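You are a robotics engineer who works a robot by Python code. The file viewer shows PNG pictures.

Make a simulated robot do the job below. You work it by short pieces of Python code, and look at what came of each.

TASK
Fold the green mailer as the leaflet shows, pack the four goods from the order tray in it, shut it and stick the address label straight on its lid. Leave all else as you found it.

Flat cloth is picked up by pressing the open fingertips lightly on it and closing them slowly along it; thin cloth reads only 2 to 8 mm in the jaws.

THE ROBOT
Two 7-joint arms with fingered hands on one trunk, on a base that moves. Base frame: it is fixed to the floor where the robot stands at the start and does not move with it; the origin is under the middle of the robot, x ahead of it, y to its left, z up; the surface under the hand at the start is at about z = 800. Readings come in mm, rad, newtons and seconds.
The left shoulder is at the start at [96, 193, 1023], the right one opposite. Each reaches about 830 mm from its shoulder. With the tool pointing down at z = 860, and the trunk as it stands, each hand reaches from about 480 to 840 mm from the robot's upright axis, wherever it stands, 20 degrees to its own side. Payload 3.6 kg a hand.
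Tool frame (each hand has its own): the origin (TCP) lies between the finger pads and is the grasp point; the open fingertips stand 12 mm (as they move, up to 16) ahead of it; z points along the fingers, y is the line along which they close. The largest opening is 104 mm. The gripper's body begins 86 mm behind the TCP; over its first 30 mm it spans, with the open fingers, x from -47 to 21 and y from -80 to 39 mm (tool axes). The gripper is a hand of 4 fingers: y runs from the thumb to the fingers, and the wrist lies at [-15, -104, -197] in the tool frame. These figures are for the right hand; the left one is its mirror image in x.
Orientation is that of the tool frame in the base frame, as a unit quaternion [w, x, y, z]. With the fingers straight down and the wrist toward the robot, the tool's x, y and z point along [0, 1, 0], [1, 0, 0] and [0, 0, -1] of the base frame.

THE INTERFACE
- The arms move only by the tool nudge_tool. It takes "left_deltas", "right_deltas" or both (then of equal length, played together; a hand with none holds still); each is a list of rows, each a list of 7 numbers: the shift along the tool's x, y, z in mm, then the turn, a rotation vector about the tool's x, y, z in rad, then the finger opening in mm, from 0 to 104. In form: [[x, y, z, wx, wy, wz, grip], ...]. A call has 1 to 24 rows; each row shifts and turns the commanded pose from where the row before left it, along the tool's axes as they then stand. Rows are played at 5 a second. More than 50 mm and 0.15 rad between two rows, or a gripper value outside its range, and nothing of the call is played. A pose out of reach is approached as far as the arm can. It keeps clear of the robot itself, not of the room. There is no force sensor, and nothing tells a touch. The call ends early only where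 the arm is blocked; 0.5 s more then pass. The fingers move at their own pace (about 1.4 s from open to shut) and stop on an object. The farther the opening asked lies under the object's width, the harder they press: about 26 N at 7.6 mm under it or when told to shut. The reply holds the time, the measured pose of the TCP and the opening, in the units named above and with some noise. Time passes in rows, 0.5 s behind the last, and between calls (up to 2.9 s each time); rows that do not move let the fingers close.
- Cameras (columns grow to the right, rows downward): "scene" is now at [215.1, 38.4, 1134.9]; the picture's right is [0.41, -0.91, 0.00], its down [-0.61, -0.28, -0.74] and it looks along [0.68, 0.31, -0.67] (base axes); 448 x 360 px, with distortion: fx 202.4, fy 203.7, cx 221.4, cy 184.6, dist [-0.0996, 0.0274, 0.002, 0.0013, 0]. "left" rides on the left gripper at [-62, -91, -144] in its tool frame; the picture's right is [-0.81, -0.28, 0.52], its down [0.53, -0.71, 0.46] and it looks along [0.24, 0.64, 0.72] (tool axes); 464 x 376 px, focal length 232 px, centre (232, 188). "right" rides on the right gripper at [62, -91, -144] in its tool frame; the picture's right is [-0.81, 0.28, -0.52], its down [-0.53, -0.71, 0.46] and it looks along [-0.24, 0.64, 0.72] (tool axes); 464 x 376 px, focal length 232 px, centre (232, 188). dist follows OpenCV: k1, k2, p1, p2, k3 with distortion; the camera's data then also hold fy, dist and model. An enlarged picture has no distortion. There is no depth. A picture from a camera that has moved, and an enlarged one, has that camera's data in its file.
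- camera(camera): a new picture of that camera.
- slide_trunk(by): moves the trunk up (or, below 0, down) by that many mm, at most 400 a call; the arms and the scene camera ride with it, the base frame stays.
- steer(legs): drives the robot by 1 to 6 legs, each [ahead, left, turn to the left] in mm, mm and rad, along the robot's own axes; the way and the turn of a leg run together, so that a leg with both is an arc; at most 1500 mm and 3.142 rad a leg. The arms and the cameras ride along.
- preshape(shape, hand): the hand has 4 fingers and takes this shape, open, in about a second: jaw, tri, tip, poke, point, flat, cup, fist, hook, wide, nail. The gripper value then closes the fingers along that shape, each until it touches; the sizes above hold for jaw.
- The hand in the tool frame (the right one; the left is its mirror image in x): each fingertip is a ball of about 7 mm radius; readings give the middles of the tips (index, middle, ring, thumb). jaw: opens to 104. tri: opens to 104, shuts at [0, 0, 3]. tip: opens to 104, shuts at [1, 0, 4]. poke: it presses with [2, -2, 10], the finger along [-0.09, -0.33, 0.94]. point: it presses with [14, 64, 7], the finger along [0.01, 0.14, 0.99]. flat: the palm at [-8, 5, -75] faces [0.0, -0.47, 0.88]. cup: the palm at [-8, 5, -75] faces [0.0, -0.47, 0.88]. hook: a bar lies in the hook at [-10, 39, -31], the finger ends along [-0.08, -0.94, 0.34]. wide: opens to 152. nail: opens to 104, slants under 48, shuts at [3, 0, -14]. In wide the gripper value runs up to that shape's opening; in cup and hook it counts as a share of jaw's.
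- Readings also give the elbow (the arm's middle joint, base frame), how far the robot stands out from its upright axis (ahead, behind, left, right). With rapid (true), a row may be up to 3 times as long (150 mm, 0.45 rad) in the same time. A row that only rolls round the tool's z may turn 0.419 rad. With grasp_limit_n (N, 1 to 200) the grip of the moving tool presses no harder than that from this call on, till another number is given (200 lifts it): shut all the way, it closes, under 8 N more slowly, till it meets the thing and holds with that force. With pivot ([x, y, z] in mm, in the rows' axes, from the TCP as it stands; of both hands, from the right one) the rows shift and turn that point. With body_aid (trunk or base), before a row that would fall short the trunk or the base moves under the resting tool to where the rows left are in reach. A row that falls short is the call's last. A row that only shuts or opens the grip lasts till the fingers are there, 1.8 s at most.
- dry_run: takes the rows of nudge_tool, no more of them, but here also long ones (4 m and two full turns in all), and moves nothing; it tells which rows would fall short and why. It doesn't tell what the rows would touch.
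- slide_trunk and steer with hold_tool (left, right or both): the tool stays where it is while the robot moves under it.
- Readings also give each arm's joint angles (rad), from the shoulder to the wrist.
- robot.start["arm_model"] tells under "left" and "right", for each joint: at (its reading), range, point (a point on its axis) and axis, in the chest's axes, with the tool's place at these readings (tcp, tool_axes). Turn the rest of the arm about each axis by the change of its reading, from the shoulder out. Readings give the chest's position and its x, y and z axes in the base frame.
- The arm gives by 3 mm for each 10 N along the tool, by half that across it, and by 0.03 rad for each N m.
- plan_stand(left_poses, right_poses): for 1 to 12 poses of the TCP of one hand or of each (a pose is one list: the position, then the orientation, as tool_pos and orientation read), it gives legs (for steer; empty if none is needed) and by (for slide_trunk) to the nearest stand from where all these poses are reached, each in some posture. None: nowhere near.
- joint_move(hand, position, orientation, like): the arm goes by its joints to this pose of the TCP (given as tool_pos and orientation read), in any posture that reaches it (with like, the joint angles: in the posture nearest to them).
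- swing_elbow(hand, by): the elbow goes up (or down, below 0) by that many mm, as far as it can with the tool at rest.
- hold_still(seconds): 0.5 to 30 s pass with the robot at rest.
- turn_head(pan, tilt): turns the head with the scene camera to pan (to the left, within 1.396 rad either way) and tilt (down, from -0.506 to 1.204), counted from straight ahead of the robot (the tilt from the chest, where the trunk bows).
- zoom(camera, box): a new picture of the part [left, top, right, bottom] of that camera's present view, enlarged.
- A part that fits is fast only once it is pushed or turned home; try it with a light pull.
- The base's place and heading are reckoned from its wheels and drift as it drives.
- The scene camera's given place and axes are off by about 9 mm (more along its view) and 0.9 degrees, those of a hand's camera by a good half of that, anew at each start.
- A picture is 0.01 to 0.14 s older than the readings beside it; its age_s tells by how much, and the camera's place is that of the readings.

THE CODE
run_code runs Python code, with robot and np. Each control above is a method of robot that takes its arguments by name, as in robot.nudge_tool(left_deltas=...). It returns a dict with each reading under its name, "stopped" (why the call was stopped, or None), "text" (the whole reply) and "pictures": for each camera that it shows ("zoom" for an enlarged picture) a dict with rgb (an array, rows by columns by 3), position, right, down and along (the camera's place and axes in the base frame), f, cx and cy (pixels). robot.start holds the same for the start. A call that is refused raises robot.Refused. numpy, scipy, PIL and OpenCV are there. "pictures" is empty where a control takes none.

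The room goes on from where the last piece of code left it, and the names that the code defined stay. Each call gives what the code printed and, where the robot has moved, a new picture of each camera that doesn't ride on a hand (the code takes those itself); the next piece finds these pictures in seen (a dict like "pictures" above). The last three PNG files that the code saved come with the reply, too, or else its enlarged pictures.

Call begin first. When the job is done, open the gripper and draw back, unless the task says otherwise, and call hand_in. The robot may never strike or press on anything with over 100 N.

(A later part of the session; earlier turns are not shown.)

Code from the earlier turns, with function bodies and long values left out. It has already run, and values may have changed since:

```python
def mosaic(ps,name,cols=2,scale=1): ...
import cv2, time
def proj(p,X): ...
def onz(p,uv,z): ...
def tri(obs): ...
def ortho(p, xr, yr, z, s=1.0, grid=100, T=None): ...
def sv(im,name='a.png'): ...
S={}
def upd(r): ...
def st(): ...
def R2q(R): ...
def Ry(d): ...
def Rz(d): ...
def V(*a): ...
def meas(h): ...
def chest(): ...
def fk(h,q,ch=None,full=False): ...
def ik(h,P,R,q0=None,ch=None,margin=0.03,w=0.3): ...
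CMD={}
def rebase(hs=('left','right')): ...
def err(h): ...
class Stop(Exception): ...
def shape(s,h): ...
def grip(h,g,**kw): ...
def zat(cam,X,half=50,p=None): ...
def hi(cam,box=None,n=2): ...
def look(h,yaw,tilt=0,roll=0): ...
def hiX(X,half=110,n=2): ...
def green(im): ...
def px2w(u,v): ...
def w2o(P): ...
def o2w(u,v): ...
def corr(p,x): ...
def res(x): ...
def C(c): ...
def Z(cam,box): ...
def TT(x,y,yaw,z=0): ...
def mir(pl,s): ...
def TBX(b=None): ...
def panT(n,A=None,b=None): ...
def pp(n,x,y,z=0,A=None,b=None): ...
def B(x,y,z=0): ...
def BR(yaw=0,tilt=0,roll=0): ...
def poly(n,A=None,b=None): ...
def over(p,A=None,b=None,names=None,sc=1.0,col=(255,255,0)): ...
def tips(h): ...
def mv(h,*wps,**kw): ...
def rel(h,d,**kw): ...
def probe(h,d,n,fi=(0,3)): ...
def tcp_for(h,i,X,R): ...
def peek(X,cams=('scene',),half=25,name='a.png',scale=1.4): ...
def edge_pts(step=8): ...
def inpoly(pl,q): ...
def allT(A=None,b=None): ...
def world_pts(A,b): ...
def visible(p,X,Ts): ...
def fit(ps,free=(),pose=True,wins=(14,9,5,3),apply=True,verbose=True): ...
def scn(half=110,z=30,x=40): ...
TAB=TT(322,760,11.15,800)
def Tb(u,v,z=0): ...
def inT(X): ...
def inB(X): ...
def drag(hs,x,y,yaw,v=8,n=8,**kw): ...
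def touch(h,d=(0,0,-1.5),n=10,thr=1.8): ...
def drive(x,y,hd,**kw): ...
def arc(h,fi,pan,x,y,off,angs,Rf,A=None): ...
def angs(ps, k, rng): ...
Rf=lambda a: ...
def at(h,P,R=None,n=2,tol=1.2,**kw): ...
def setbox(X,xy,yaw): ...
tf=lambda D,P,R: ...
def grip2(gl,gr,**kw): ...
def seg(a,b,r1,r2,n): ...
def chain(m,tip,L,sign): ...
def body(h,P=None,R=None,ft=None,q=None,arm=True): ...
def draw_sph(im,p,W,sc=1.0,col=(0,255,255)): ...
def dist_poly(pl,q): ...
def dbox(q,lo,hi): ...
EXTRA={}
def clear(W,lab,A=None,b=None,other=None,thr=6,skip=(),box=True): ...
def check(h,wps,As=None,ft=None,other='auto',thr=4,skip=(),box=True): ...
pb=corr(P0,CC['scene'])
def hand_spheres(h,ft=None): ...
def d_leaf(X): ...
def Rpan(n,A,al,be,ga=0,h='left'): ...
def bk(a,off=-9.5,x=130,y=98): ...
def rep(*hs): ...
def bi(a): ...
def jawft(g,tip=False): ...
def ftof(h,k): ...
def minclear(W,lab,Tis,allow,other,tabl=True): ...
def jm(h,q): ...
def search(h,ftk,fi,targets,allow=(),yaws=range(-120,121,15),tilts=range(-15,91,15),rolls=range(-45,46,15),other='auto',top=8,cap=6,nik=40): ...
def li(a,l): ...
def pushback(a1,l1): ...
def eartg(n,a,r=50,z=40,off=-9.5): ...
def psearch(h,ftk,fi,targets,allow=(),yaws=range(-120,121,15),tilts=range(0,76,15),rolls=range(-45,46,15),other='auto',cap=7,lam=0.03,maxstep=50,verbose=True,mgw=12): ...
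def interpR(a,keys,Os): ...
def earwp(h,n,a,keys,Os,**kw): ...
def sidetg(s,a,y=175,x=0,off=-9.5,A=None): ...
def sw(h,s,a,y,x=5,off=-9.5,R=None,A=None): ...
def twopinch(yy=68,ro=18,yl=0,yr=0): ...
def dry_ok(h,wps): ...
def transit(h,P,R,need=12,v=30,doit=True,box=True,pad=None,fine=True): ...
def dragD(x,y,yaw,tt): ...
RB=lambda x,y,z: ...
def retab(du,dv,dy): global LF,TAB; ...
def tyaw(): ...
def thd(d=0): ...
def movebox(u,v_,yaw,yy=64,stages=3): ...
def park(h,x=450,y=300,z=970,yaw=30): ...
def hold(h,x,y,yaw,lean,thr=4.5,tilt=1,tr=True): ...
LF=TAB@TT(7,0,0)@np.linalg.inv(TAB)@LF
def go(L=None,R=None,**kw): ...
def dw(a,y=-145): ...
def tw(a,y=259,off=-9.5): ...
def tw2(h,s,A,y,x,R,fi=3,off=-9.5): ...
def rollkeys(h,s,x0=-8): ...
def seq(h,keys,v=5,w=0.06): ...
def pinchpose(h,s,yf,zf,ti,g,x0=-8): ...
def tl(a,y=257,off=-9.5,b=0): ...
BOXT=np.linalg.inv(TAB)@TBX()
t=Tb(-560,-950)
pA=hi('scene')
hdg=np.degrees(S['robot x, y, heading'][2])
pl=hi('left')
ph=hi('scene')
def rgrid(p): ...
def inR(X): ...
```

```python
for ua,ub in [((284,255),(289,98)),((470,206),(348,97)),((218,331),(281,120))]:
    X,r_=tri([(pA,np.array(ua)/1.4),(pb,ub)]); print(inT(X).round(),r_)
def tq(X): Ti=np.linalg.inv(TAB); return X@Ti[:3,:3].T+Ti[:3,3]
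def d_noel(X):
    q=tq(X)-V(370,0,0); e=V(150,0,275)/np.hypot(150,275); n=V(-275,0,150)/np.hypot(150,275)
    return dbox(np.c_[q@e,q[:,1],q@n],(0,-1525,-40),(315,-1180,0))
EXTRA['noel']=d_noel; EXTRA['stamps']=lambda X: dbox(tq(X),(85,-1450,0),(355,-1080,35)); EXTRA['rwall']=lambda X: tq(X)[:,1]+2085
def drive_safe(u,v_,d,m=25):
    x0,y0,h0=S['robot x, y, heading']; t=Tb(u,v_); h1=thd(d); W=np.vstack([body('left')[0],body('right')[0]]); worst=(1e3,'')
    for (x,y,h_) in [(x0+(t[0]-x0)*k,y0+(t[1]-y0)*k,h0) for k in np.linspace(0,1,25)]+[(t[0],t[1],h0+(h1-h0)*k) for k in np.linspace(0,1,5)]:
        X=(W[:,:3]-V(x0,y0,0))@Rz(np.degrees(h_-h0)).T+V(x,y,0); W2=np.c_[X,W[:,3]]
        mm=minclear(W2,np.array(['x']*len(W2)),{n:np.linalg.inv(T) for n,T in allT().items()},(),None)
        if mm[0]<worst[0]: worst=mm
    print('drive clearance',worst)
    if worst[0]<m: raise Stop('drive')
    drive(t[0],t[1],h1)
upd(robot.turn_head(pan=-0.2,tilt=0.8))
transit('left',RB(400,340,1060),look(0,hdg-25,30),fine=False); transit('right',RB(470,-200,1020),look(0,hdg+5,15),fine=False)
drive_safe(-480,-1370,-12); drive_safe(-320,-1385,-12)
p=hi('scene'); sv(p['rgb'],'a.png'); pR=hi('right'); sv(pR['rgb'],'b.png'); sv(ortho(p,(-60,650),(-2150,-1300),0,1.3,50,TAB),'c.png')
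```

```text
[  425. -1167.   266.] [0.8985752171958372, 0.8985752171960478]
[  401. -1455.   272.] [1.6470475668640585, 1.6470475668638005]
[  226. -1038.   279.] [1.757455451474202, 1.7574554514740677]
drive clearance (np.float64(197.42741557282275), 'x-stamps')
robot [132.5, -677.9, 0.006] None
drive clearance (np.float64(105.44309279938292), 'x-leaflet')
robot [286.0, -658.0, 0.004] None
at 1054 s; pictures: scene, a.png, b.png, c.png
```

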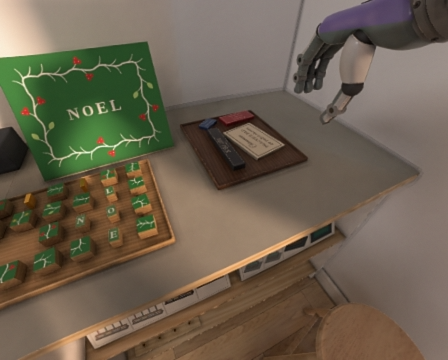

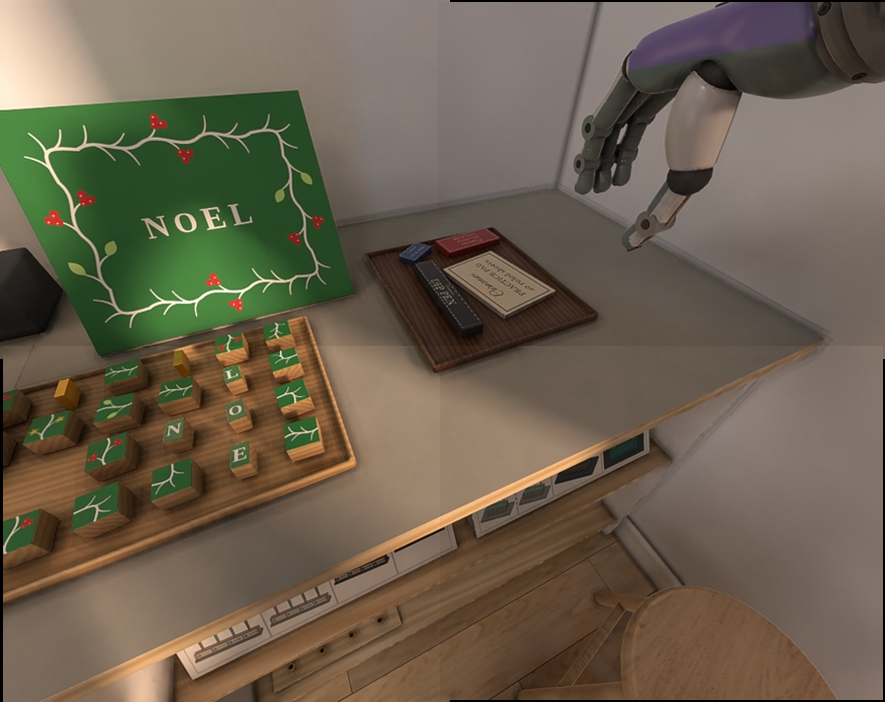

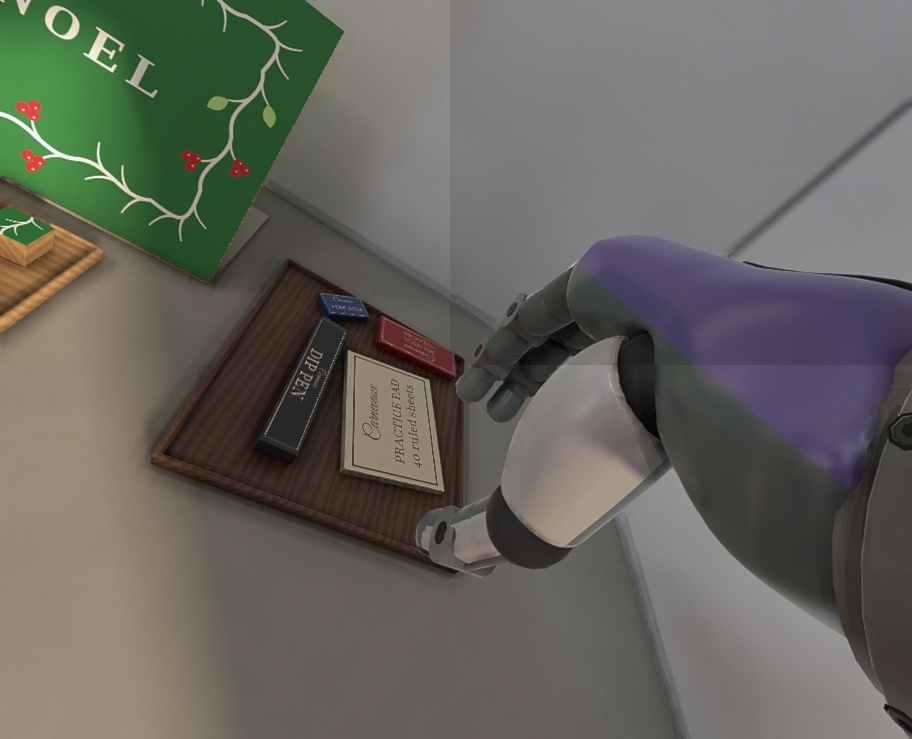

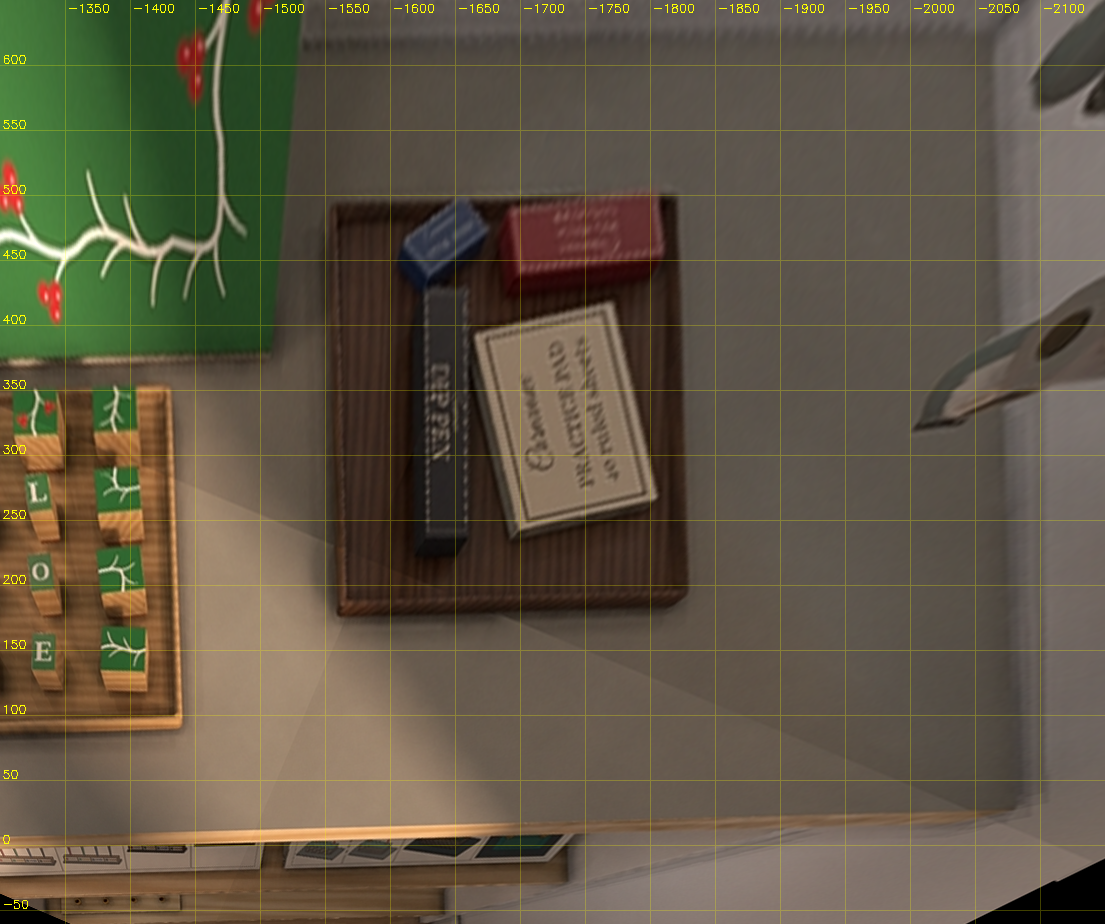

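```python
EXTRA['noel']=lambda X: dbox(tq(X),(368,-1510,0),(450,-1160,280))
def TR(yaw=0,tilt=0,roll=0): return look(0,tyaw()+yaw,tilt,roll)
VS=[hi('scene',[165,95,315,200])]
for P,R in [(Tb(300,-1790,130),TR(5,-5)),(Tb(310,-1720,130),TR(-30,-8,0))]:
    transit('right',P,R,fine=False); VS.append(hi('right'))
mosaic([ortho(p,(170,510),(-1840,-1540),15,2,50,TAB) for p in VS],'a.png',cols=3)
```

```text
WARN right [-0.386, 2.498, 0.841, 1.103, 2.145, -0.904, -0.03]
Traceback (most recent call last):
  File "code118", line 5, in <module>
    transit('right',P,R,fine=False); VS.append(hi('right'))
    ~~~~~~~^^^^^^^^^^^^^^^^^^^^^^^^
  File "code80", line 30, in transit
    raise Stop('no transit '+str(best))
Stop: no transit (np.float64(-2.819198128908738), 'f2-rwall')
at 1057 s; pictures: scene, 1204_zoom.png, 1205_zoom.png, 1206_zoom.png
```

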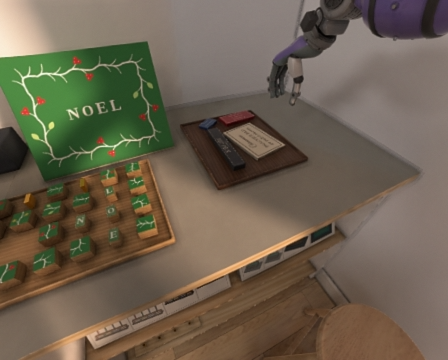

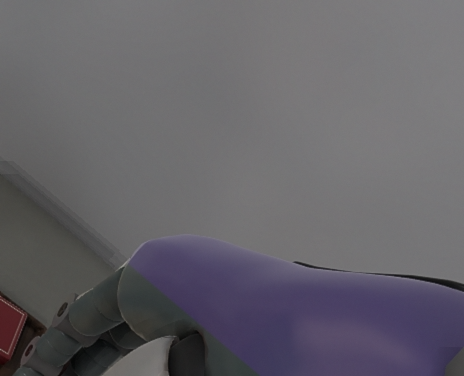

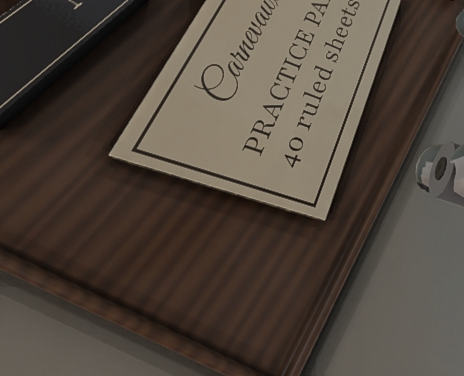

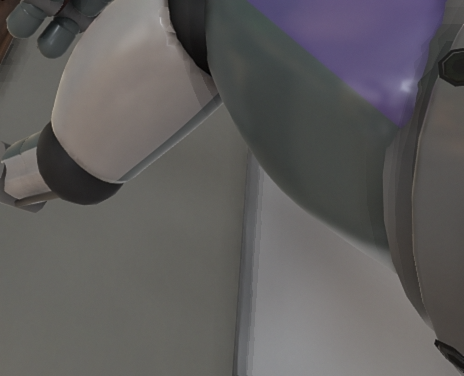

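```python
print(inT(np.array(S['right_elbow'])),inR(S['right_elbow']),inR(meas('right')[0]))
qn=np.array([1.9,0.7,-0.8,1.5,1.0,-1.5,0.5])
print(ik('right',*meas('right'),qn))
P=RB(480,-200,1020); R=TR(0,15); q,e=ik('right',P,R,qn); print(q,e,inR(fk('right',q,full=True)[2][3]))
mosaic([ortho(p,(170,510),(-1840,-1540),15,2,50,TAB) for p in VS+[pR]],'a.png',cols=3)
```

```text
[  -71.959 -1805.253   349.2  ] [ 331.818 -358.737 1149.2  ] [ 691.334 -266.218  929.8  ]
(array([ 2.064,  0.647, -0.856,  1.097,  1.139, -1.501,  0.013]), 1.973563266777316e-05)
[ 1.864  1.065 -0.506  2.329  1.231 -1.676  0.807] 0.0005704544735205928 [ 257.458 -454.981  998.474]
at 1057 s; pictures: a.png
```

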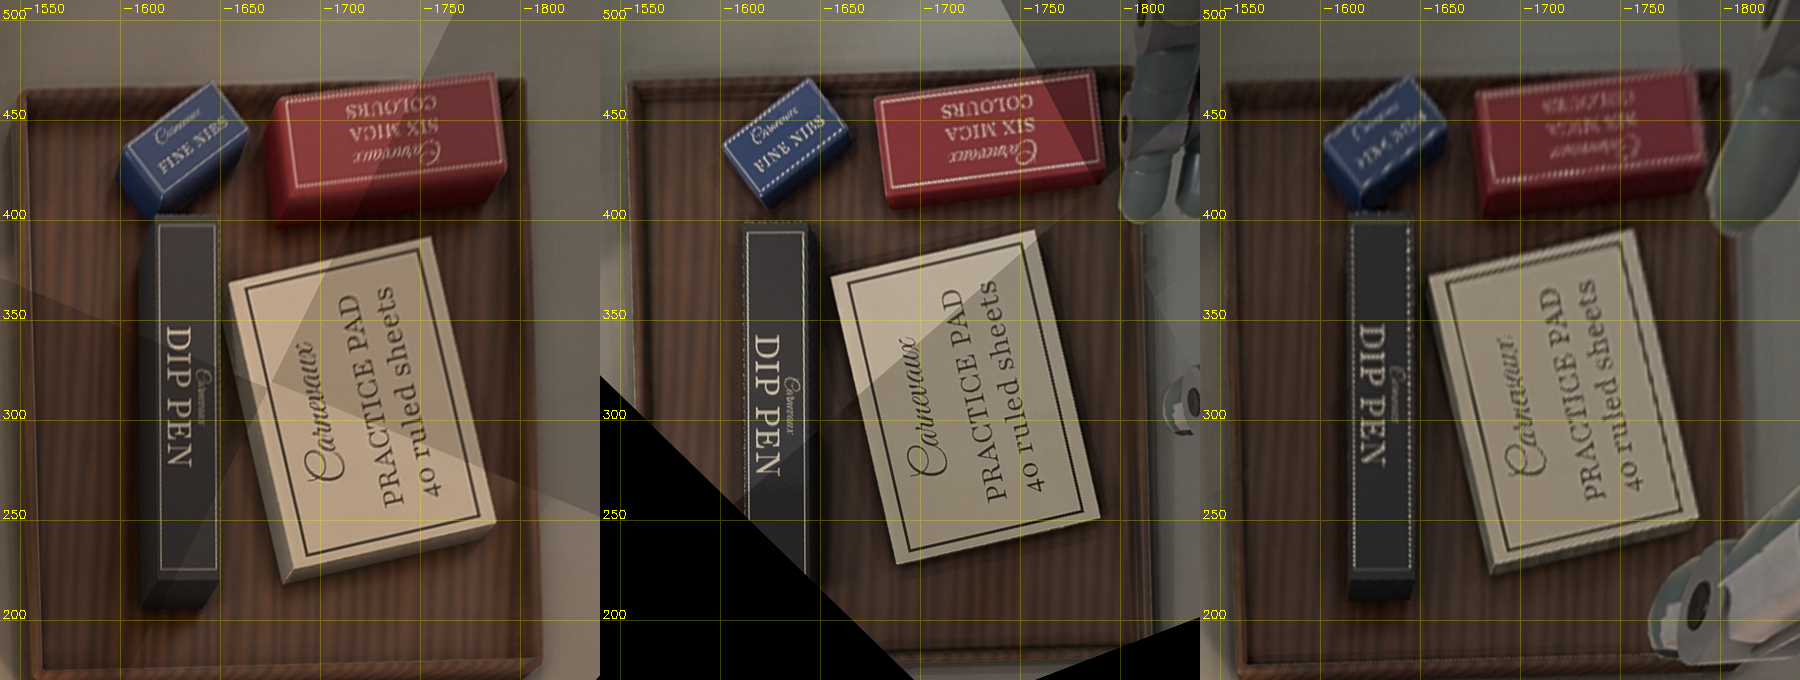

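```python
V3=VS+[pR]
def t3(*px):
    obs=[(V3[i],proj(V3[i],Tb(510-r_/2,-1540-(c_%600)/2,15))) for i,(c_,r_) in px]
    X,e=tri(obs); return inT(X)
for n,L_ in {'pad':[[(0,(229,283)),(1,(831,276)),(2,(1429,274))],[(0,(431,237)),(1,(1034,230)),(2,(1634,229))],[(0,(496,522)),(1,(1101,518)),(2,(1698,517))],[(0,(291,569)),(1,(897,564)),(2,(1494,563))]],
 'pen':[[(0,(160,224)),(1,(748,232)),(2,(1355,222))],[(0,(216,224)),(1,(804,232))],[(0,(161,570)),(2,(1354,570))]],
 'red':[[(0,(296,187)),(1,(890,187))],[(0,(501,163)),(1,(1097,164))],[(0,(287,102)),(1,(881,101))],[(0,(491,78)),(1,(1088,77))]],
 'blue':[[(0,(213,82)),(1,(809,78))],[(0,(249,127)),(1,(848,124))],[(0,(127,146)),(1,(723,144))]]}.items():
    print(n,[t3(*x).round(1) for x in L_])
print('padbottom',inT(onz(V3[0],proj(V3[0],Tb(510-583/2,-1540-283/2,15)),804)))
mv('right',(Tb(200,-1730,210),TR(0,10)),v=25)
P=RB(490,-220,1030); R=TR(0,15); q,e=ik('right',P,R,qn)
upd(robot.joint_move(hand='right',position=list(map(float,P)),orientation=R2q(R),like=list(map(float,q)))); rebase(); print(S['stopped'],S['right_joint angles'],inT(np.array(S['right_elbow'])))
```

```text
pad [array([  372.5, -1655.2,    13.9]), array([  395.8, -1757.4,    13.6]), array([  251.7, -1790.3,    13.4]), array([  228.7, -1687.7,    12.9])]
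pen [array([  389.8, -1616.9,    21.1]), array([  389.7, -1644.2,    20.7]), array([  219.3, -1616.9,    21.3])]
red [array([  413.7, -1686. ,    17.5]), array([  426. , -1788.3,    16.9]), array([  456.1, -1681.5,    17.5]), array([  469.5, -1784. ,    16.3])]
blue [array([  468.5, -1645.6,    16.3]), array([  447.3, -1664.4,    15.1]), array([  436. , -1602.7,    16.3])]
padbottom [  229.781 -1689.807     4.   ]
right [ 868.1 -886.9 1011. ] err [-0.5  1.1  1. ] [-0.  -0.1 -0.1] w 50.0
None [1.883, 1.122, -0.517, 2.267, 1.269, -1.62, 0.74] [ -180.581 -1893.403   205.1  ]
at 1063 s; pictures: scene
```

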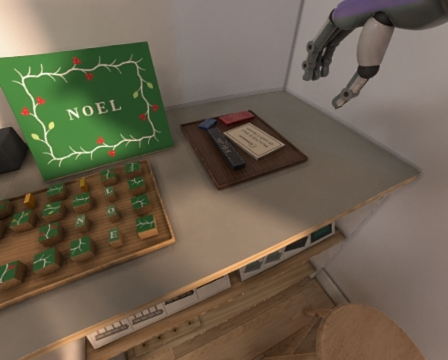

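```python
drive_safe(-265,-1385,-2)
G={'pen':(304.5,-1630.5,90,32,21),'red':(441,-1735,7,50,17),'blue':(441.5,-1634,37,30,16),'pad':(312,-1722.6,103,105,13.5)}
for n,(u,v_,ya,w_,top) in G.items():
    q,e=ik('right',Tb(u,v_,16),TR(ya,0),qn); W,lab=body('right',Tb(u,v_,16),TR(ya,0),None,q)
    print(n,q.round(2),round(e,1),clear(W,lab,box=False,thr=50,skip=('table',)))
upd(robot.turn_head(pan=-0.45,tilt=0.75))
pS=hiX(Tb(330,-1690,10),85); sv(ortho(pS,(170,510),(-1840,-1540),15,2,50,TAB),'a.png')
upd(robot.turn_head(pan=-0.6,tilt=1.2)); sv(C('scene')['rgb'],'b.png'); upd(robot.turn_head(pan=-0.45,tilt=0.75));
```

```text
drive clearance (np.float64(62.015884539632665), 'x-leaflet')
robot [342.3, -642.8, 0.178] None
pen [ 1.83  0.81 -0.97  1.26  1.83 -1.57 -1.2 ] 0.0 {}
red [ 1.77  0.69 -0.71  1.06  0.99 -1.22 -0.02] 0.0 {}
blue [ 1.91  0.6  -0.95  0.96  1.38 -1.19 -0.46] 0.0 {}
pad [ 1.96  0.71 -0.98  0.75  1.77 -1.87 -1.73] 0.0 {}
at 1069 s; pictures: scene, a.png, b.png
```

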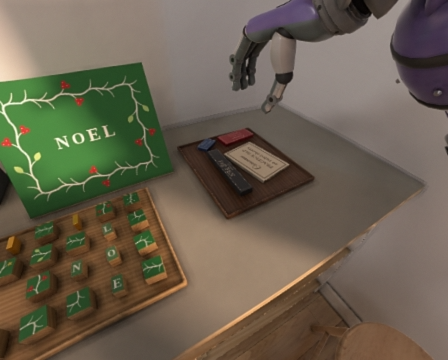

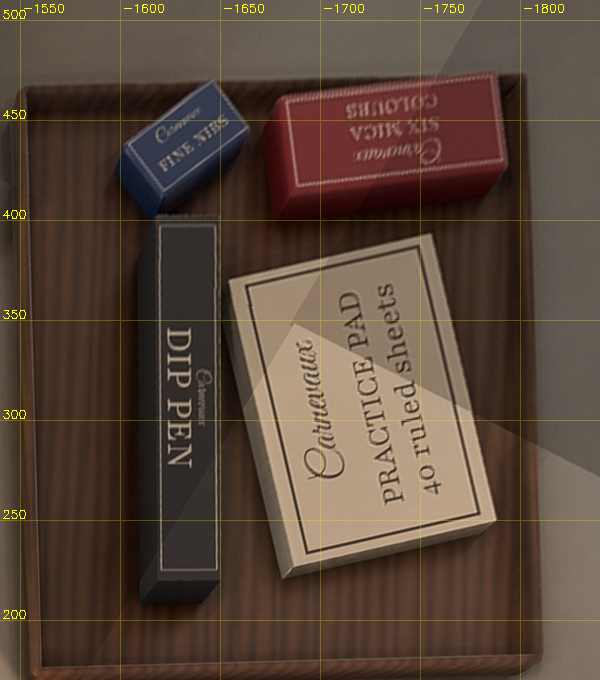

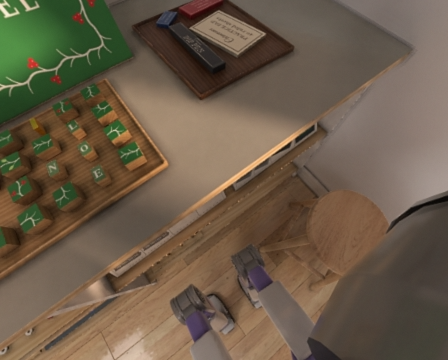

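```python
shape('wide','right'); grip('right',116); print(S['right_fingertips'],S['right_width'])
R=TR(102.8,0); ft=np.array(S['right_fingertips']); cy=(ft[:3,1].mean()+ft[3,1])/2
ti=np.degrees((ft[:3,2].max()-ft[3,2])/130); R=TR(102.8,ti); print(ti,cy)
Pg=Tb(313.3,-1722.6,13)-R@V(-9,cy,ft[3,2])
print([inT(Pg+R@t_).round(1) for t_ in ft])
transit('right',Pg+V(0,0,45),R,box=False)
print(S['right_joint angles'])
at('right',Pg+V(0,0,18),R,v=10)
pr=hi('right'); mosaic([ortho(pr,(170,510),(-1840,-1540),13.5,2,50,TAB),zat('scene',Pg,40)['rgb']],'a.png')
im=cv2.imread('a.png')
for t_ in tips('right'):
    q_=inT(t_); cv2.circle(im,(int((-1540-q_[1])*2),int((510-q_[0])*2)),15,(0,0,255),1)
cv2.imwrite('a.png',im)
```

```text
[[5.4, 62.4, -0.7], [-11.5, 64.0, 0.9], [-26.9, 66.5, -3.1], [0.5, -64.5, -1.4]] 118.0
1.0136945606160719 -0.10000000000000142
[array([  285.4, -1664.8,    13.4]), array([  301.5, -1659.5,    11.8]), array([  316. , -1653.7,    15.9]), array([  318.3, -1787.5,    11.9])]
  WARN right [1.953, 0.709, -0.785, 0.791, 1.681, -1.993, -1.655]
  WARN right [1.951, 0.709, -0.785, 0.796, 1.679, -1.991, -1.651]
  WARN right [1.981, 0.724, -0.862, 0.789, 1.728, -1.963, -1.662]
  WARN right [1.974, 0.73, -0.859, 0.803, 1.731, -1.962, -1.655]
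right at [ 969.8 -861.6  856.6] [ 0.  -0.4 -0. ] [-0.  -0.2  0.1]
[1.974, 0.73, -0.859, 0.803, 1.731, -1.962, -1.655]
  WARN right [1.93, 0.719, -0.857, 0.778, 1.717, -1.932, -1.696]
right at [ 970.2 -860.8  829.5] [ 0.4  0.4 -0.1] [ 0.1  0.3 -0.1]
at 1077 s; pictures: scene, a.png
```

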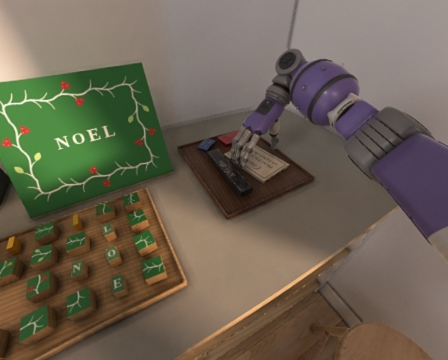

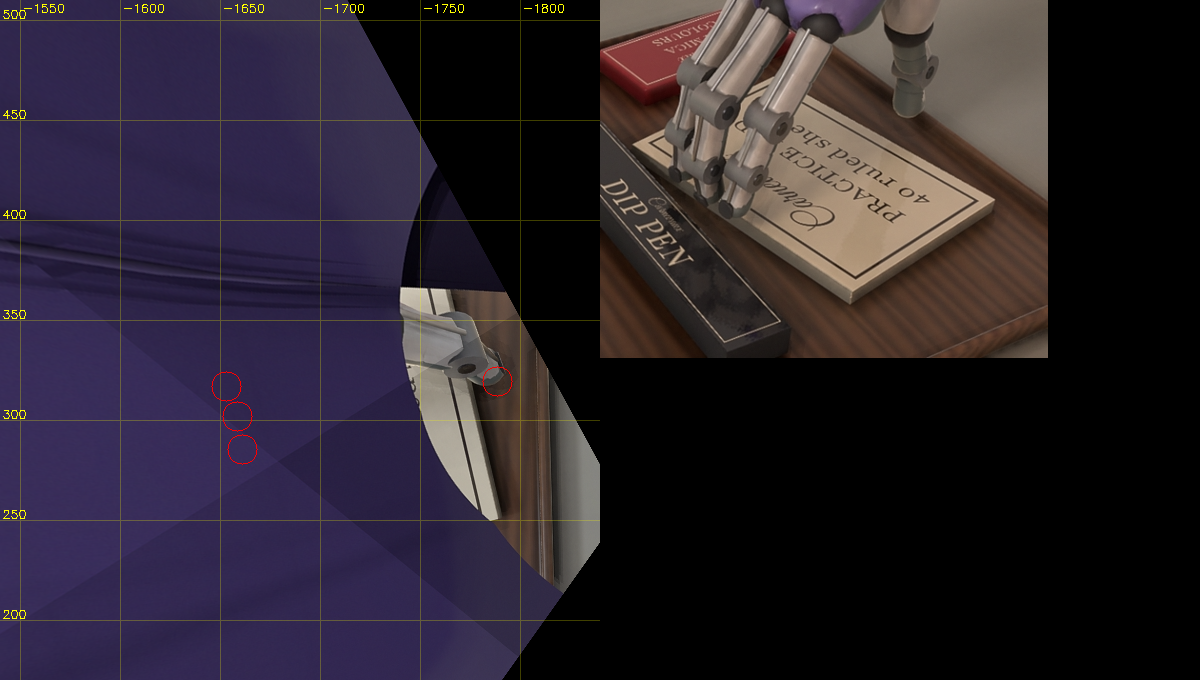

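```python
grip('right',111); print([inT(t_).round(1) for t_ in tips('right')])
mv('right',(Pg+V(0,0,4),),v=4); touch('right',(0,0,-1.5),n=5,thr=1.2)
rel('right',(0,0,1.0),quiet=True)
a=zat('scene',Pg,40)
print(grip('right',85,grasp_limit_n=15),[inT(t_).round(1) for t_ in tips('right')])
mv('right',(CMD['right'][0]+V(0,0,25),),v=4); print(S['right_width'])
mosaic([a,zat('scene',Pg,40)],'a.png',scale=1.4)
```

```text
[array([  284.9, -1665.1,    29.7]), array([  301.7, -1662. ,    29.5]), array([  317.8, -1656.7,    31.8]), array([  318.5, -1785.1,    28.4])]
right [ 971.1 -860.6  815.8] err [1.3 0.6 0.2] [ 0.1  0.3 -0. ] w 111.3
right touch 0.2 [0.1, 1.8] tips z [814.3 814.1 816.4 813. ] cmd [ 969.8 -861.2  812.6]
92.1 [array([  286.1, -1671.5,    12.6]), array([  302. , -1663.5,    13.5]), array([  318.3, -1663.6,    16.3]), array([  317.2, -1781.1,    12.7])]
right [ 970.6 -859.7  839.9] err [0.8 1.5 1.3] [ 0.2  0.3 -0.1] w 92.9
  WARN right [1.943, 0.716, -0.843, 0.782, 1.71, -1.95, -1.681]
92.9
at 1083 s; pictures: scene, a.png
```

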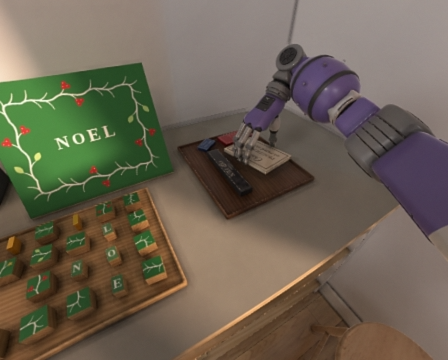

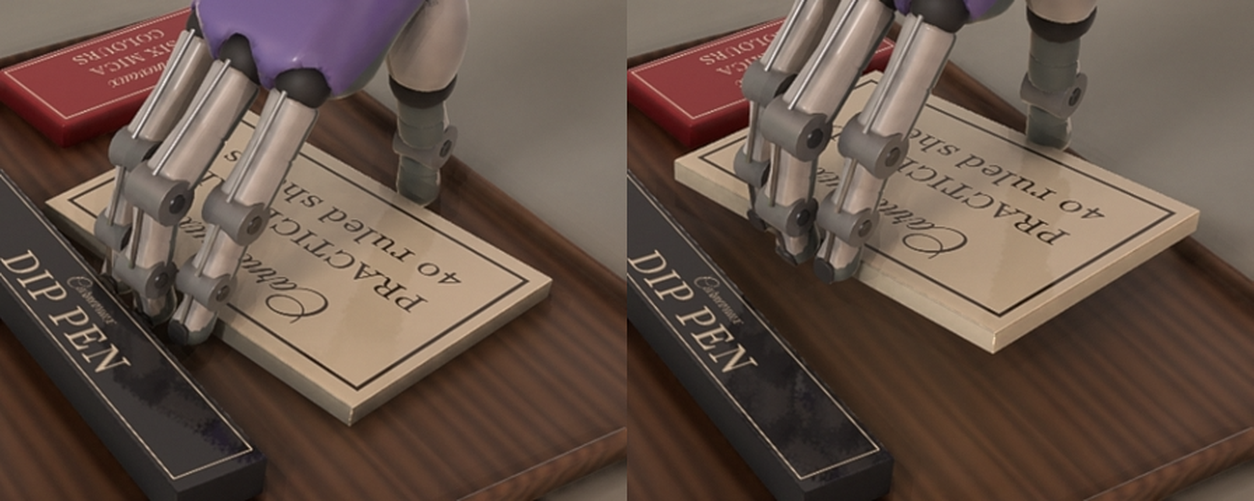

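```python
mv('right',(Tb(280,-1720,75),TR(85,1)),(Tb(230,-1680,130),TR(45,1)),(RB(480,-230,980),TR(15,1)),v=12,w=0.07)
print(S['right_joint angles'])
peek(meas('right')[0],('scene','right'),half=75);
```

```text
right [ 856.9 -783.8  981.5] err [1.5 0.4 1.5] [-0.1  0.1  0. ] w 93.7
[1.939, 1.141, -0.707, 2.166, 1.412, -1.625, 0.625]
at 1088 s; pictures: scene, a.png
```

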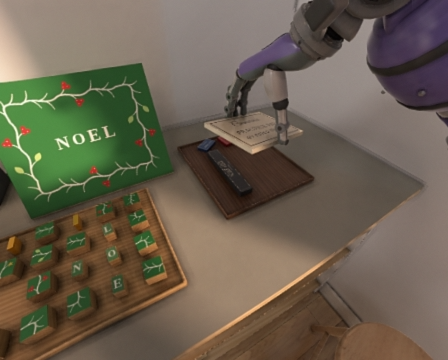

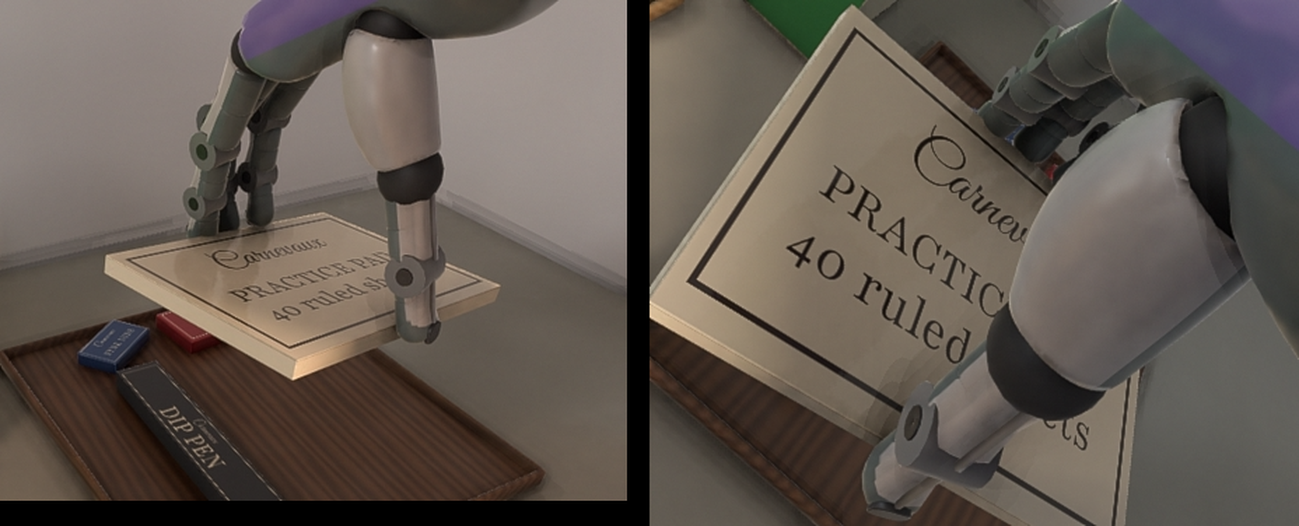

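```python
def tobox():
    drive_safe(-570,-1370,0); drive_safe(-570,-170,0); drive_safe(-450,-170,6)
    upd(robot.turn_head(pan=0,tilt=0.7))
    p=scn(125,z=70,x=20); fit([p],[],wins=(30,20,14,9,5,3)); return p
def resync_table():
    global TAB,LF
    T2=TBX()@np.linalg.inv(BOXT); print('drift',(np.linalg.inv(TAB)@T2)[:2,3].round(1),np.degrees(np.arctan2(*(np.linalg.inv(TAB)@T2)[[1,0],0])).round(2))
    LF=T2@np.linalg.inv(TAB)@LF; TAB=T2
p=tobox(); sv(over(p)); print(S['right_width']); peek(meas('right')[0],('right',),half=75,name='b.png');
```

```text
drive clearance (np.float64(74.27692754012334), 'x-leaflet')
robot [35.9, -693.7, 0.207] None
drive clearance (np.float64(150.9004644363168), 'x-leaflet')
robot [-213.9, 499.3, 0.231] None
drive clearance (np.float64(95.21706930951119), 'x-spR')
robot [-89.4, 511.0, 0.318] None
{'x': 460.1, 'y': 620.6, 'yaw': 28.4} n 320 med 0.44
93.5
at 1105 s; pictures: scene, a.png, b.png
```

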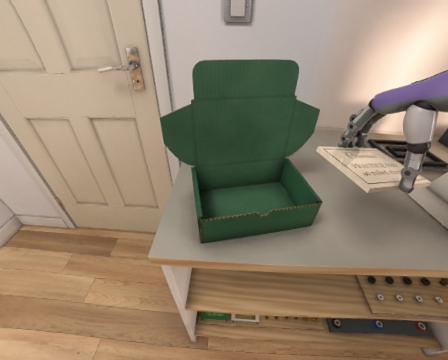

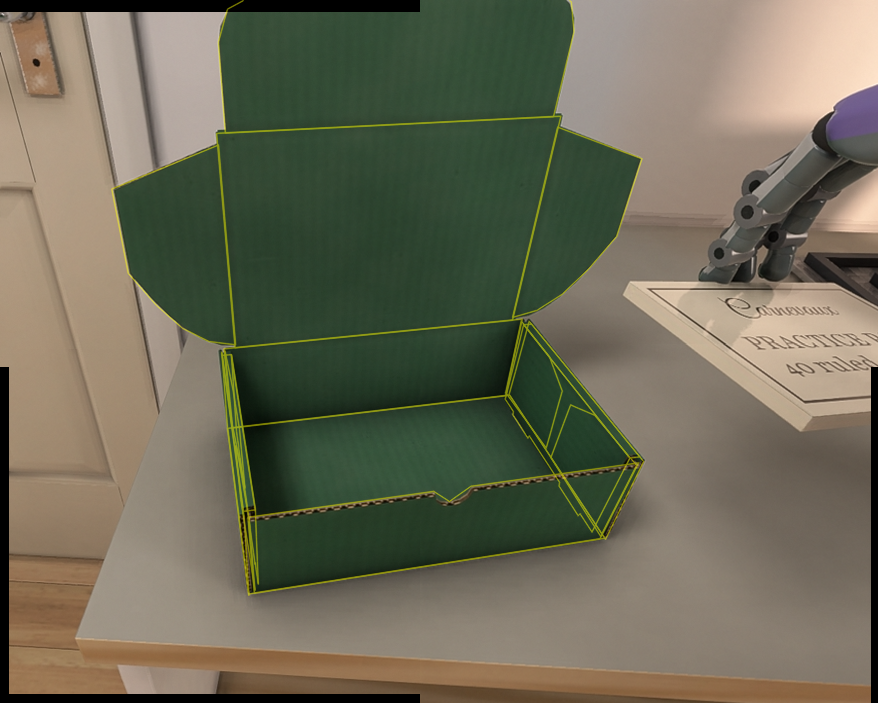

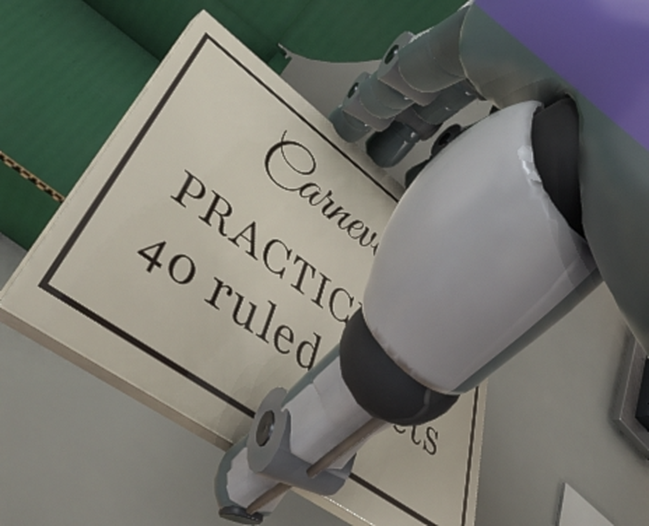

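```python
resync_table(); fit([p],['back','front','lid'],wins=(5,3))
R=BR(0,1); ft=np.array(S['right_fingertips']); print(ft)
Pp=B(1,0,9.5)-R@V(-9,(ft[:3,1].mean()+ft[3,1])/2,ft[3,2])
check('right',[(Pp+V(0,0,100),R),(Pp+V(0,0,60),),(Pp+V(0,0,30),),(Pp,)],thr=8)
mv('right',(Pp+V(0,0,150)-TBX()[:3,0]*25-TBX()[:3,1]*90,R),(Pp+V(0,0,105),R),v=12,w=0.07); at('right',Pp+V(0,0,85),R,v=8)
p=scn(90,z=70,x=0); im=over(p); sv(im); print([inB(t_).round(1) for t_ in tips('right')])
```

```text
drift [-37.1  14.3] 2.3
{'x': 460.2, 'y': 620.6, 'yaw': 28.5, 'back': 86.9, 'front': 87.5, 'lid': 2.4} n 325 med 0.47
[[  5.9  54.6   4.3]
 [-10.7  55.2   4. ]
 [-27.   50.6   1.2]
 [  0.4 -60.3   1.1]]
0  {}
1  {}
2  {'f1-back': 7.0}
3  {'t0-base': -0.7, 't1-base': -0.4, 't2-base': 2.3, 't3-base': 0.5, 'f1-back': 5.4, 't1-back': 7.3, 't0-table': 0.8, 't1-table': 1.1, 't2-table': 3.8, 't3-table': 2.0}
right [459.4 630.  917.4] err [-0.4 -0.6  0.3] [ 0.  -0.1  0.2] w 85.3
right at [460.4 629.6 895.4] [ 0.6 -1.  -1.7] [-0.   0.3 -0.3]
[array([53.5, 13.6, 90.5]), array([54.7, -3.1, 91.2]), array([ 54.4, -19.6,  94.2]), array([-46.3,   8.7,  90.5])]
at 1112 s; pictures: scene, a.png
```

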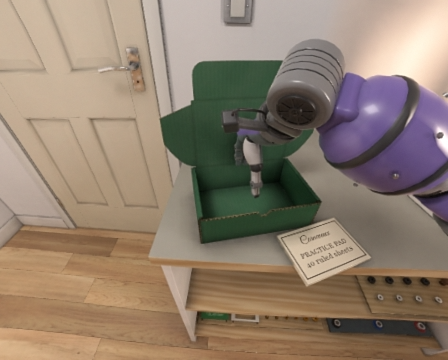

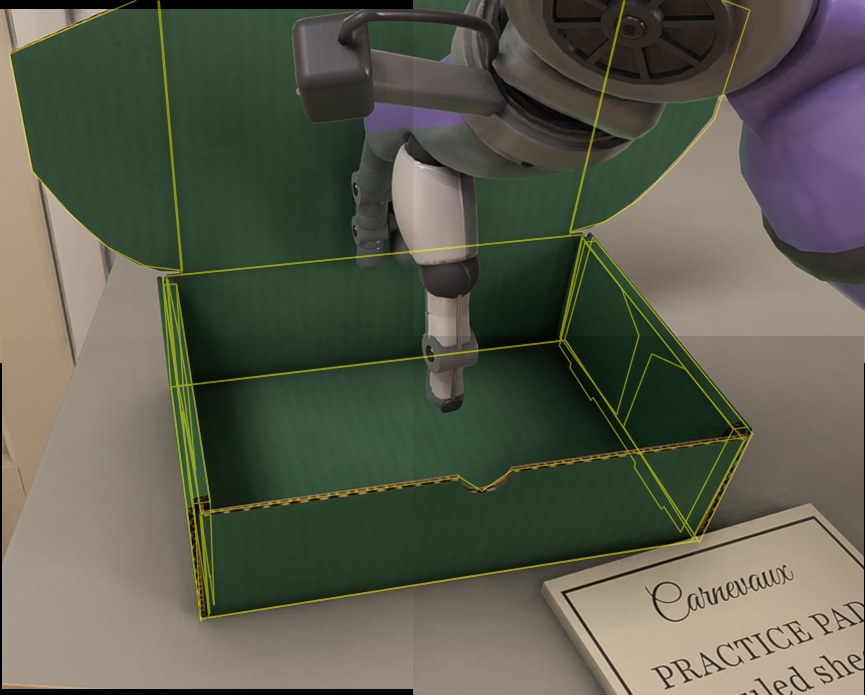

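```python
mv('right',(CMD['right'][0]+V(0,0,50)-TBX()[:3,0]*30,),v=20)
park('right',470,300,1000,20)
p=scn(135,z=40,x=-20); fit([p],['back','front','lid'],wins=(7,5,3))
pz=hiX(Tb(40,-340,0),75)
sv(ortho(pz,(-90,200),(-480,-190),9.5,3,20,TAB),'a.png'); sv(over(p),'b.png')
```

```text
right [433.7 614.6 946.6] err [ 0.3 -1.7 -0.5] [-0.1  0.1 -0.2] w 85.3
{'x': 461.0, 'y': 621.3, 'yaw': 28.8, 'back': 87.4, 'front': 88.2, 'lid': 1.4} n 307 med 0.41
at 1116 s; pictures: scene, a.png, b.png
```

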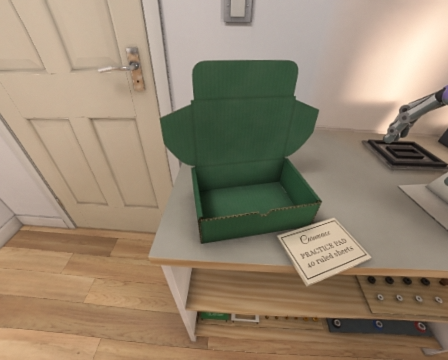

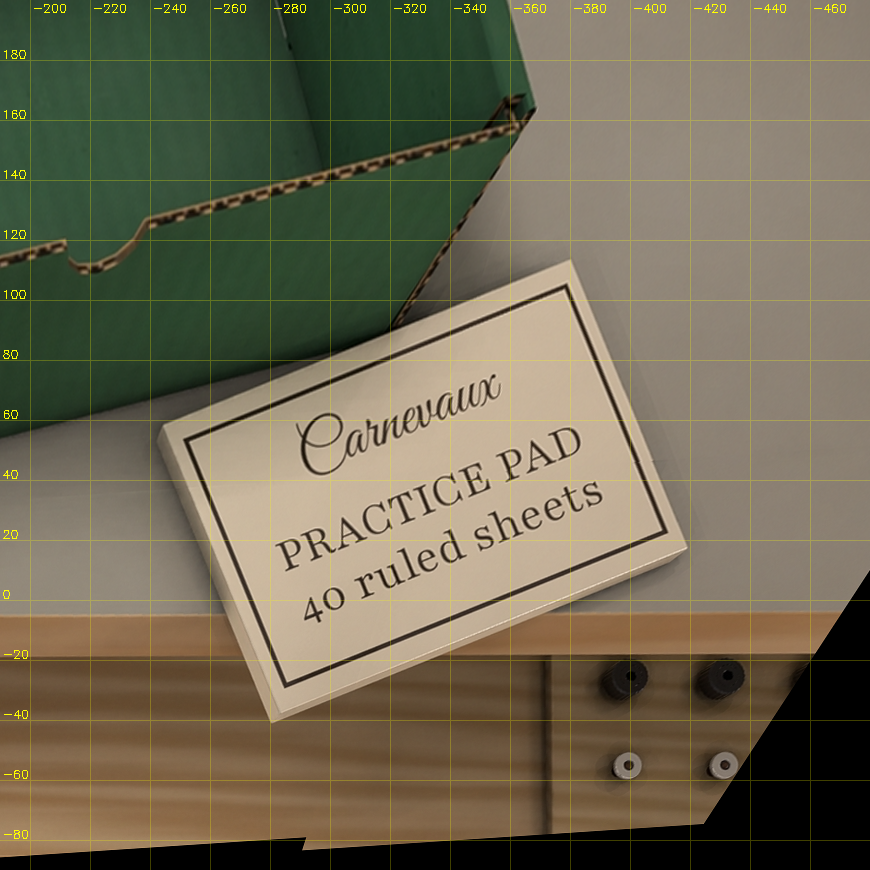

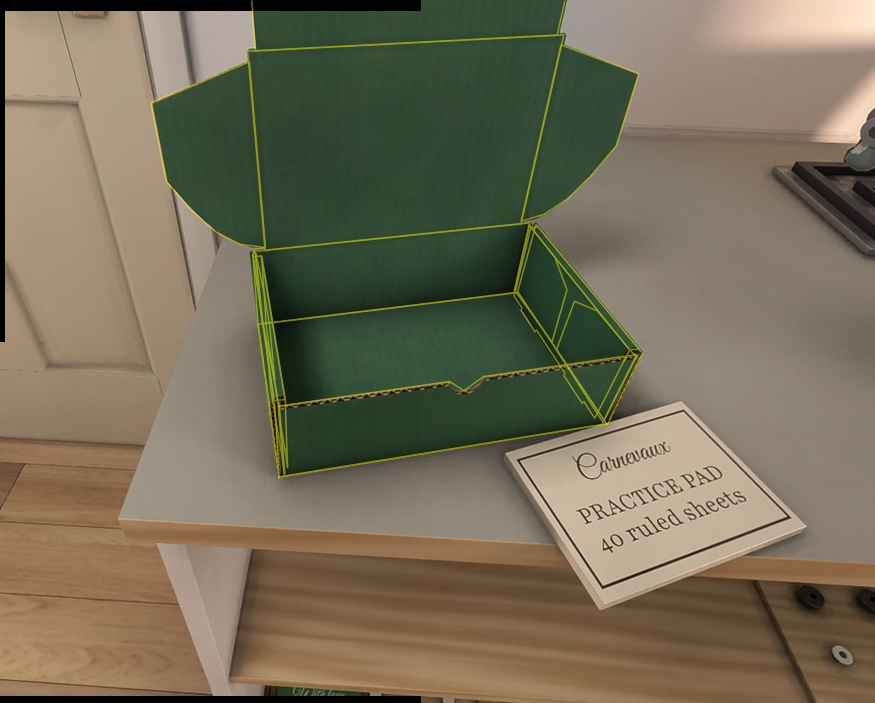

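```python
BOXT=np.linalg.inv(TAB)@TBX()
PADT=TAB@TT(37.5,-331.5,22)
def Pd(x,y,z=0): return (PADT@V(x,y,z,1))[:3]
def padR():
    return look(0,np.degrees(np.arctan2(PADT[1,0],PADT[0,0])),1.2,0)@Ry(5)
grip('right',118); ft=np.array(S['right_fingertips']); R=padR(); print([(R@t_)[2].round(1) for t_ in ft],[((R@Ry(-10))@t_)[2].round(1) for t_ in ft])
```

```text
[np.float64(2.8), np.float64(0.1), np.float64(2.5), np.float64(0.5)] [np.float64(1.7), np.float64(2.0), np.float64(7.3), np.float64(0.5)]
at 1116 s; pictures: scene
```

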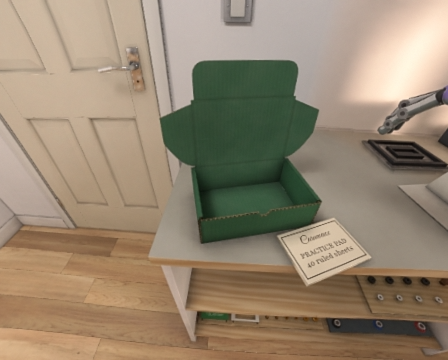

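```python
def padpose(y,z): 
    ft=np.array(S['right_fingertips']); R=padR(); return (Pd(0,y,z)-R@V(0,(ft[:3,1].mean()+ft[3,1])/2,ft[3,2]),R)
grip('right',114)
P,R=padpose(-38,10); check('right',[(P+V(0,0,100),R),(P+V(0,0,40),),(P,)],thr=8)
transit('right',P+V(0,0,100),R); at('right',P+V(0,0,25),R,v=15); mv('right',(P+V(0,0,3),),v=5); touch('right',n=5,thr=1.2); rel('right',(0,0,2.5),quiet=True)
print(grip('right',88,grasp_limit_n=10),[inT(t_).round(1) for t_ in tips('right')],err('right'))
PT2=TAB@TT(100,-455,14); D=PT2@np.linalg.inv(PADT)
P0_,R0_=CMD['right']
Dm=(TAB@TT(52,-425,20))@np.linalg.inv(PADT)
mv('right',tf(Dm,P0_,R0_),tf(D,P0_,R0_),v=5); PADT=PT2
grip('right',118); rel('right',(0,0,60),quiet=True)
pz=hiX(Pd(0,0,0),75); sv(ortho(pz,(-30,230),(-590,-300),9.5,3,20,TAB),'a.png')
```

```text
0  {}
1  {'f0-outR': 6.6, 't0-outR': 6.6, 'f0-spR': 7.8}
2  {'f0-outR': 7.2, 't0-outR': 7.1, 't0-table': 3.6, 't1-table': 1.1, 't2-table': 4.4, 't3-table': 2.4}
right at [418.7 427.  909.7] [ 1.   0.4 -0.4] [-0.3  0.3 -0.3]
right at [418.  426.4 834.3] [ 0.3 -0.2 -0.8] [-0.3  0.3 -0.3]
right [418.6 427.9 812.9] err [ 0.9  1.3 -0.2] [-0.2  0.1 -0.3] w 114.6
right touch -0.2 [0.0, -0.2, -0.2, 1.3] tips z [810.4 807.4 810.8 807.7] cmd [417.7 426.6 807.1]
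95.5 [array([ 103.6, -339.3,    9.9]), array([ 110.7, -354.7,    8. ]), array([ 116.2, -371.4,    9.9]), array([  -1.1, -387.7,    8.2])] (array([2.337, 1.469, 1.544]), array([-0.179, -0.048, -0.303]))
right [503.6 322.2 812.2] err [-0.1  2.7  2.6] [ 0.3 -0.2  0.2] w 101.7
at 1137 s; pictures: scene, a.png
```

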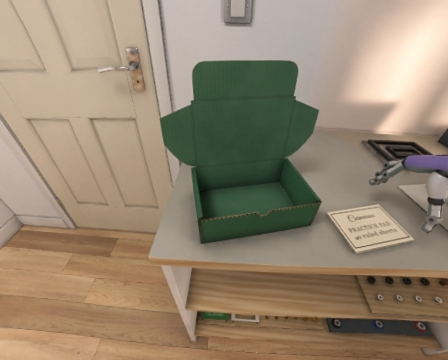

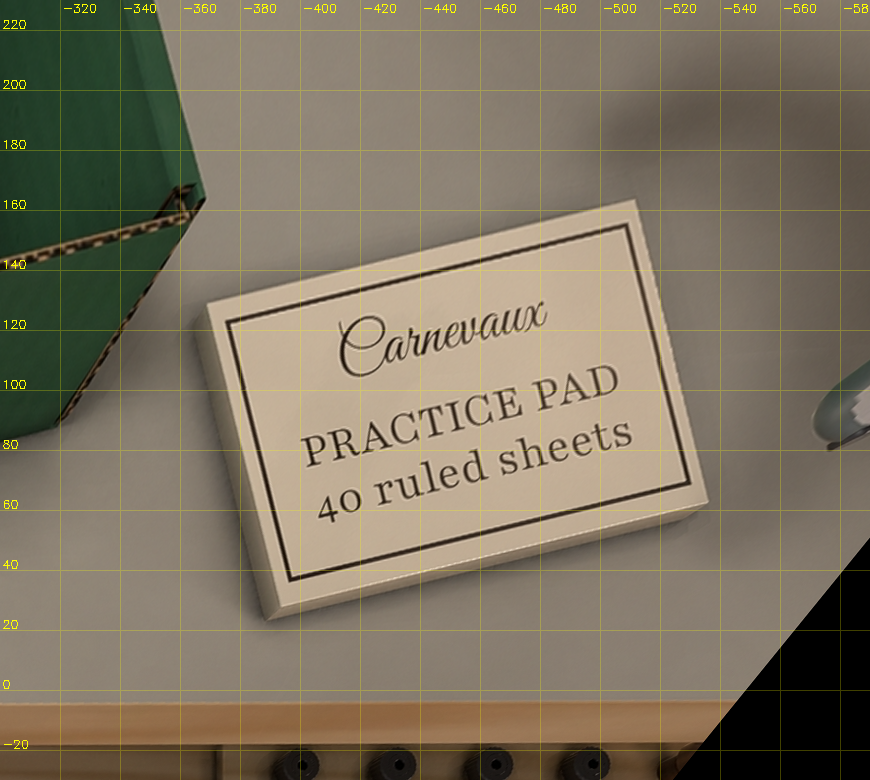

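```python
PADT=TAB@TT(95.5,-452.5,13.4); grip('right',114)
P,R=padpose(5,10); mv('right',(P+V(0,0,40),R),v=15); at('right',P+V(0,0,20),R,v=15); mv('right',(P+V(0,0,1),),v=5); touch('right',n=5,thr=1.2); rel('right',(0,0,1.5),quiet=True)
print(grip('right',85,grasp_limit_n=20),[inT(t_).round(1) for t_ in tips('right')],err('right'))
mv('right',(CMD['right'][0]+V(0,0,15),),v=4); a=zat('scene',meas('right')[0],45); f0=np.array(S['right_fingertips'])
upd(robot.hold_still(seconds=2)); print(f0,np.array(S['right_fingertips'])-f0)
mosaic([a,zat('scene',meas('right')[0],45)],'a.png',scale=1.5)
```

```text
right [482.3 362.1 847.6] err [ 1.1  1.7 -0.4] [-0.   0.   0.1] w 113.4
right at [481.2 360.4 828.5] [0.  0.  0.5] [ 0.   0.2 -0.3]
right [481.1 360.1 808.5] err [-0.1 -0.3 -0.5] [ 0.   0.  -0.3] w 113.5
right touch -0.5 [1.0] tips z [808.9 808.  810.7 807.3] cmd [481.2 360.4 807.5]
100.8 [array([ 145.6, -428.7,    8.4]), array([ 152.4, -444.6,    8.2]), array([ 154.2, -461.4,    9.5]), array([  37.4, -461.3,    7.8])] (array([ 0.547, -0.083,  1.573]), array([ 0.32 , -0.433, -0.305]))
right [480.3 360.4 823.6] err [-0.9  0.  -0.4] [ 0.1 -0.1 -0.3] w 80.2
[[  6.3  38.    6.1]
 [-10.9  45.4   4.5]
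 [-27.4  46.9   0.8]
 [  0.2 -28.6   5.3]] [[ -0.9  11.   -2.3]
 [ -0.2   4.8  -0.3]
 [  0.7   3.2  -0.2]
 [  0.2 -21.2  -1.8]]
at 1147 s; pictures: scene, a.png
```

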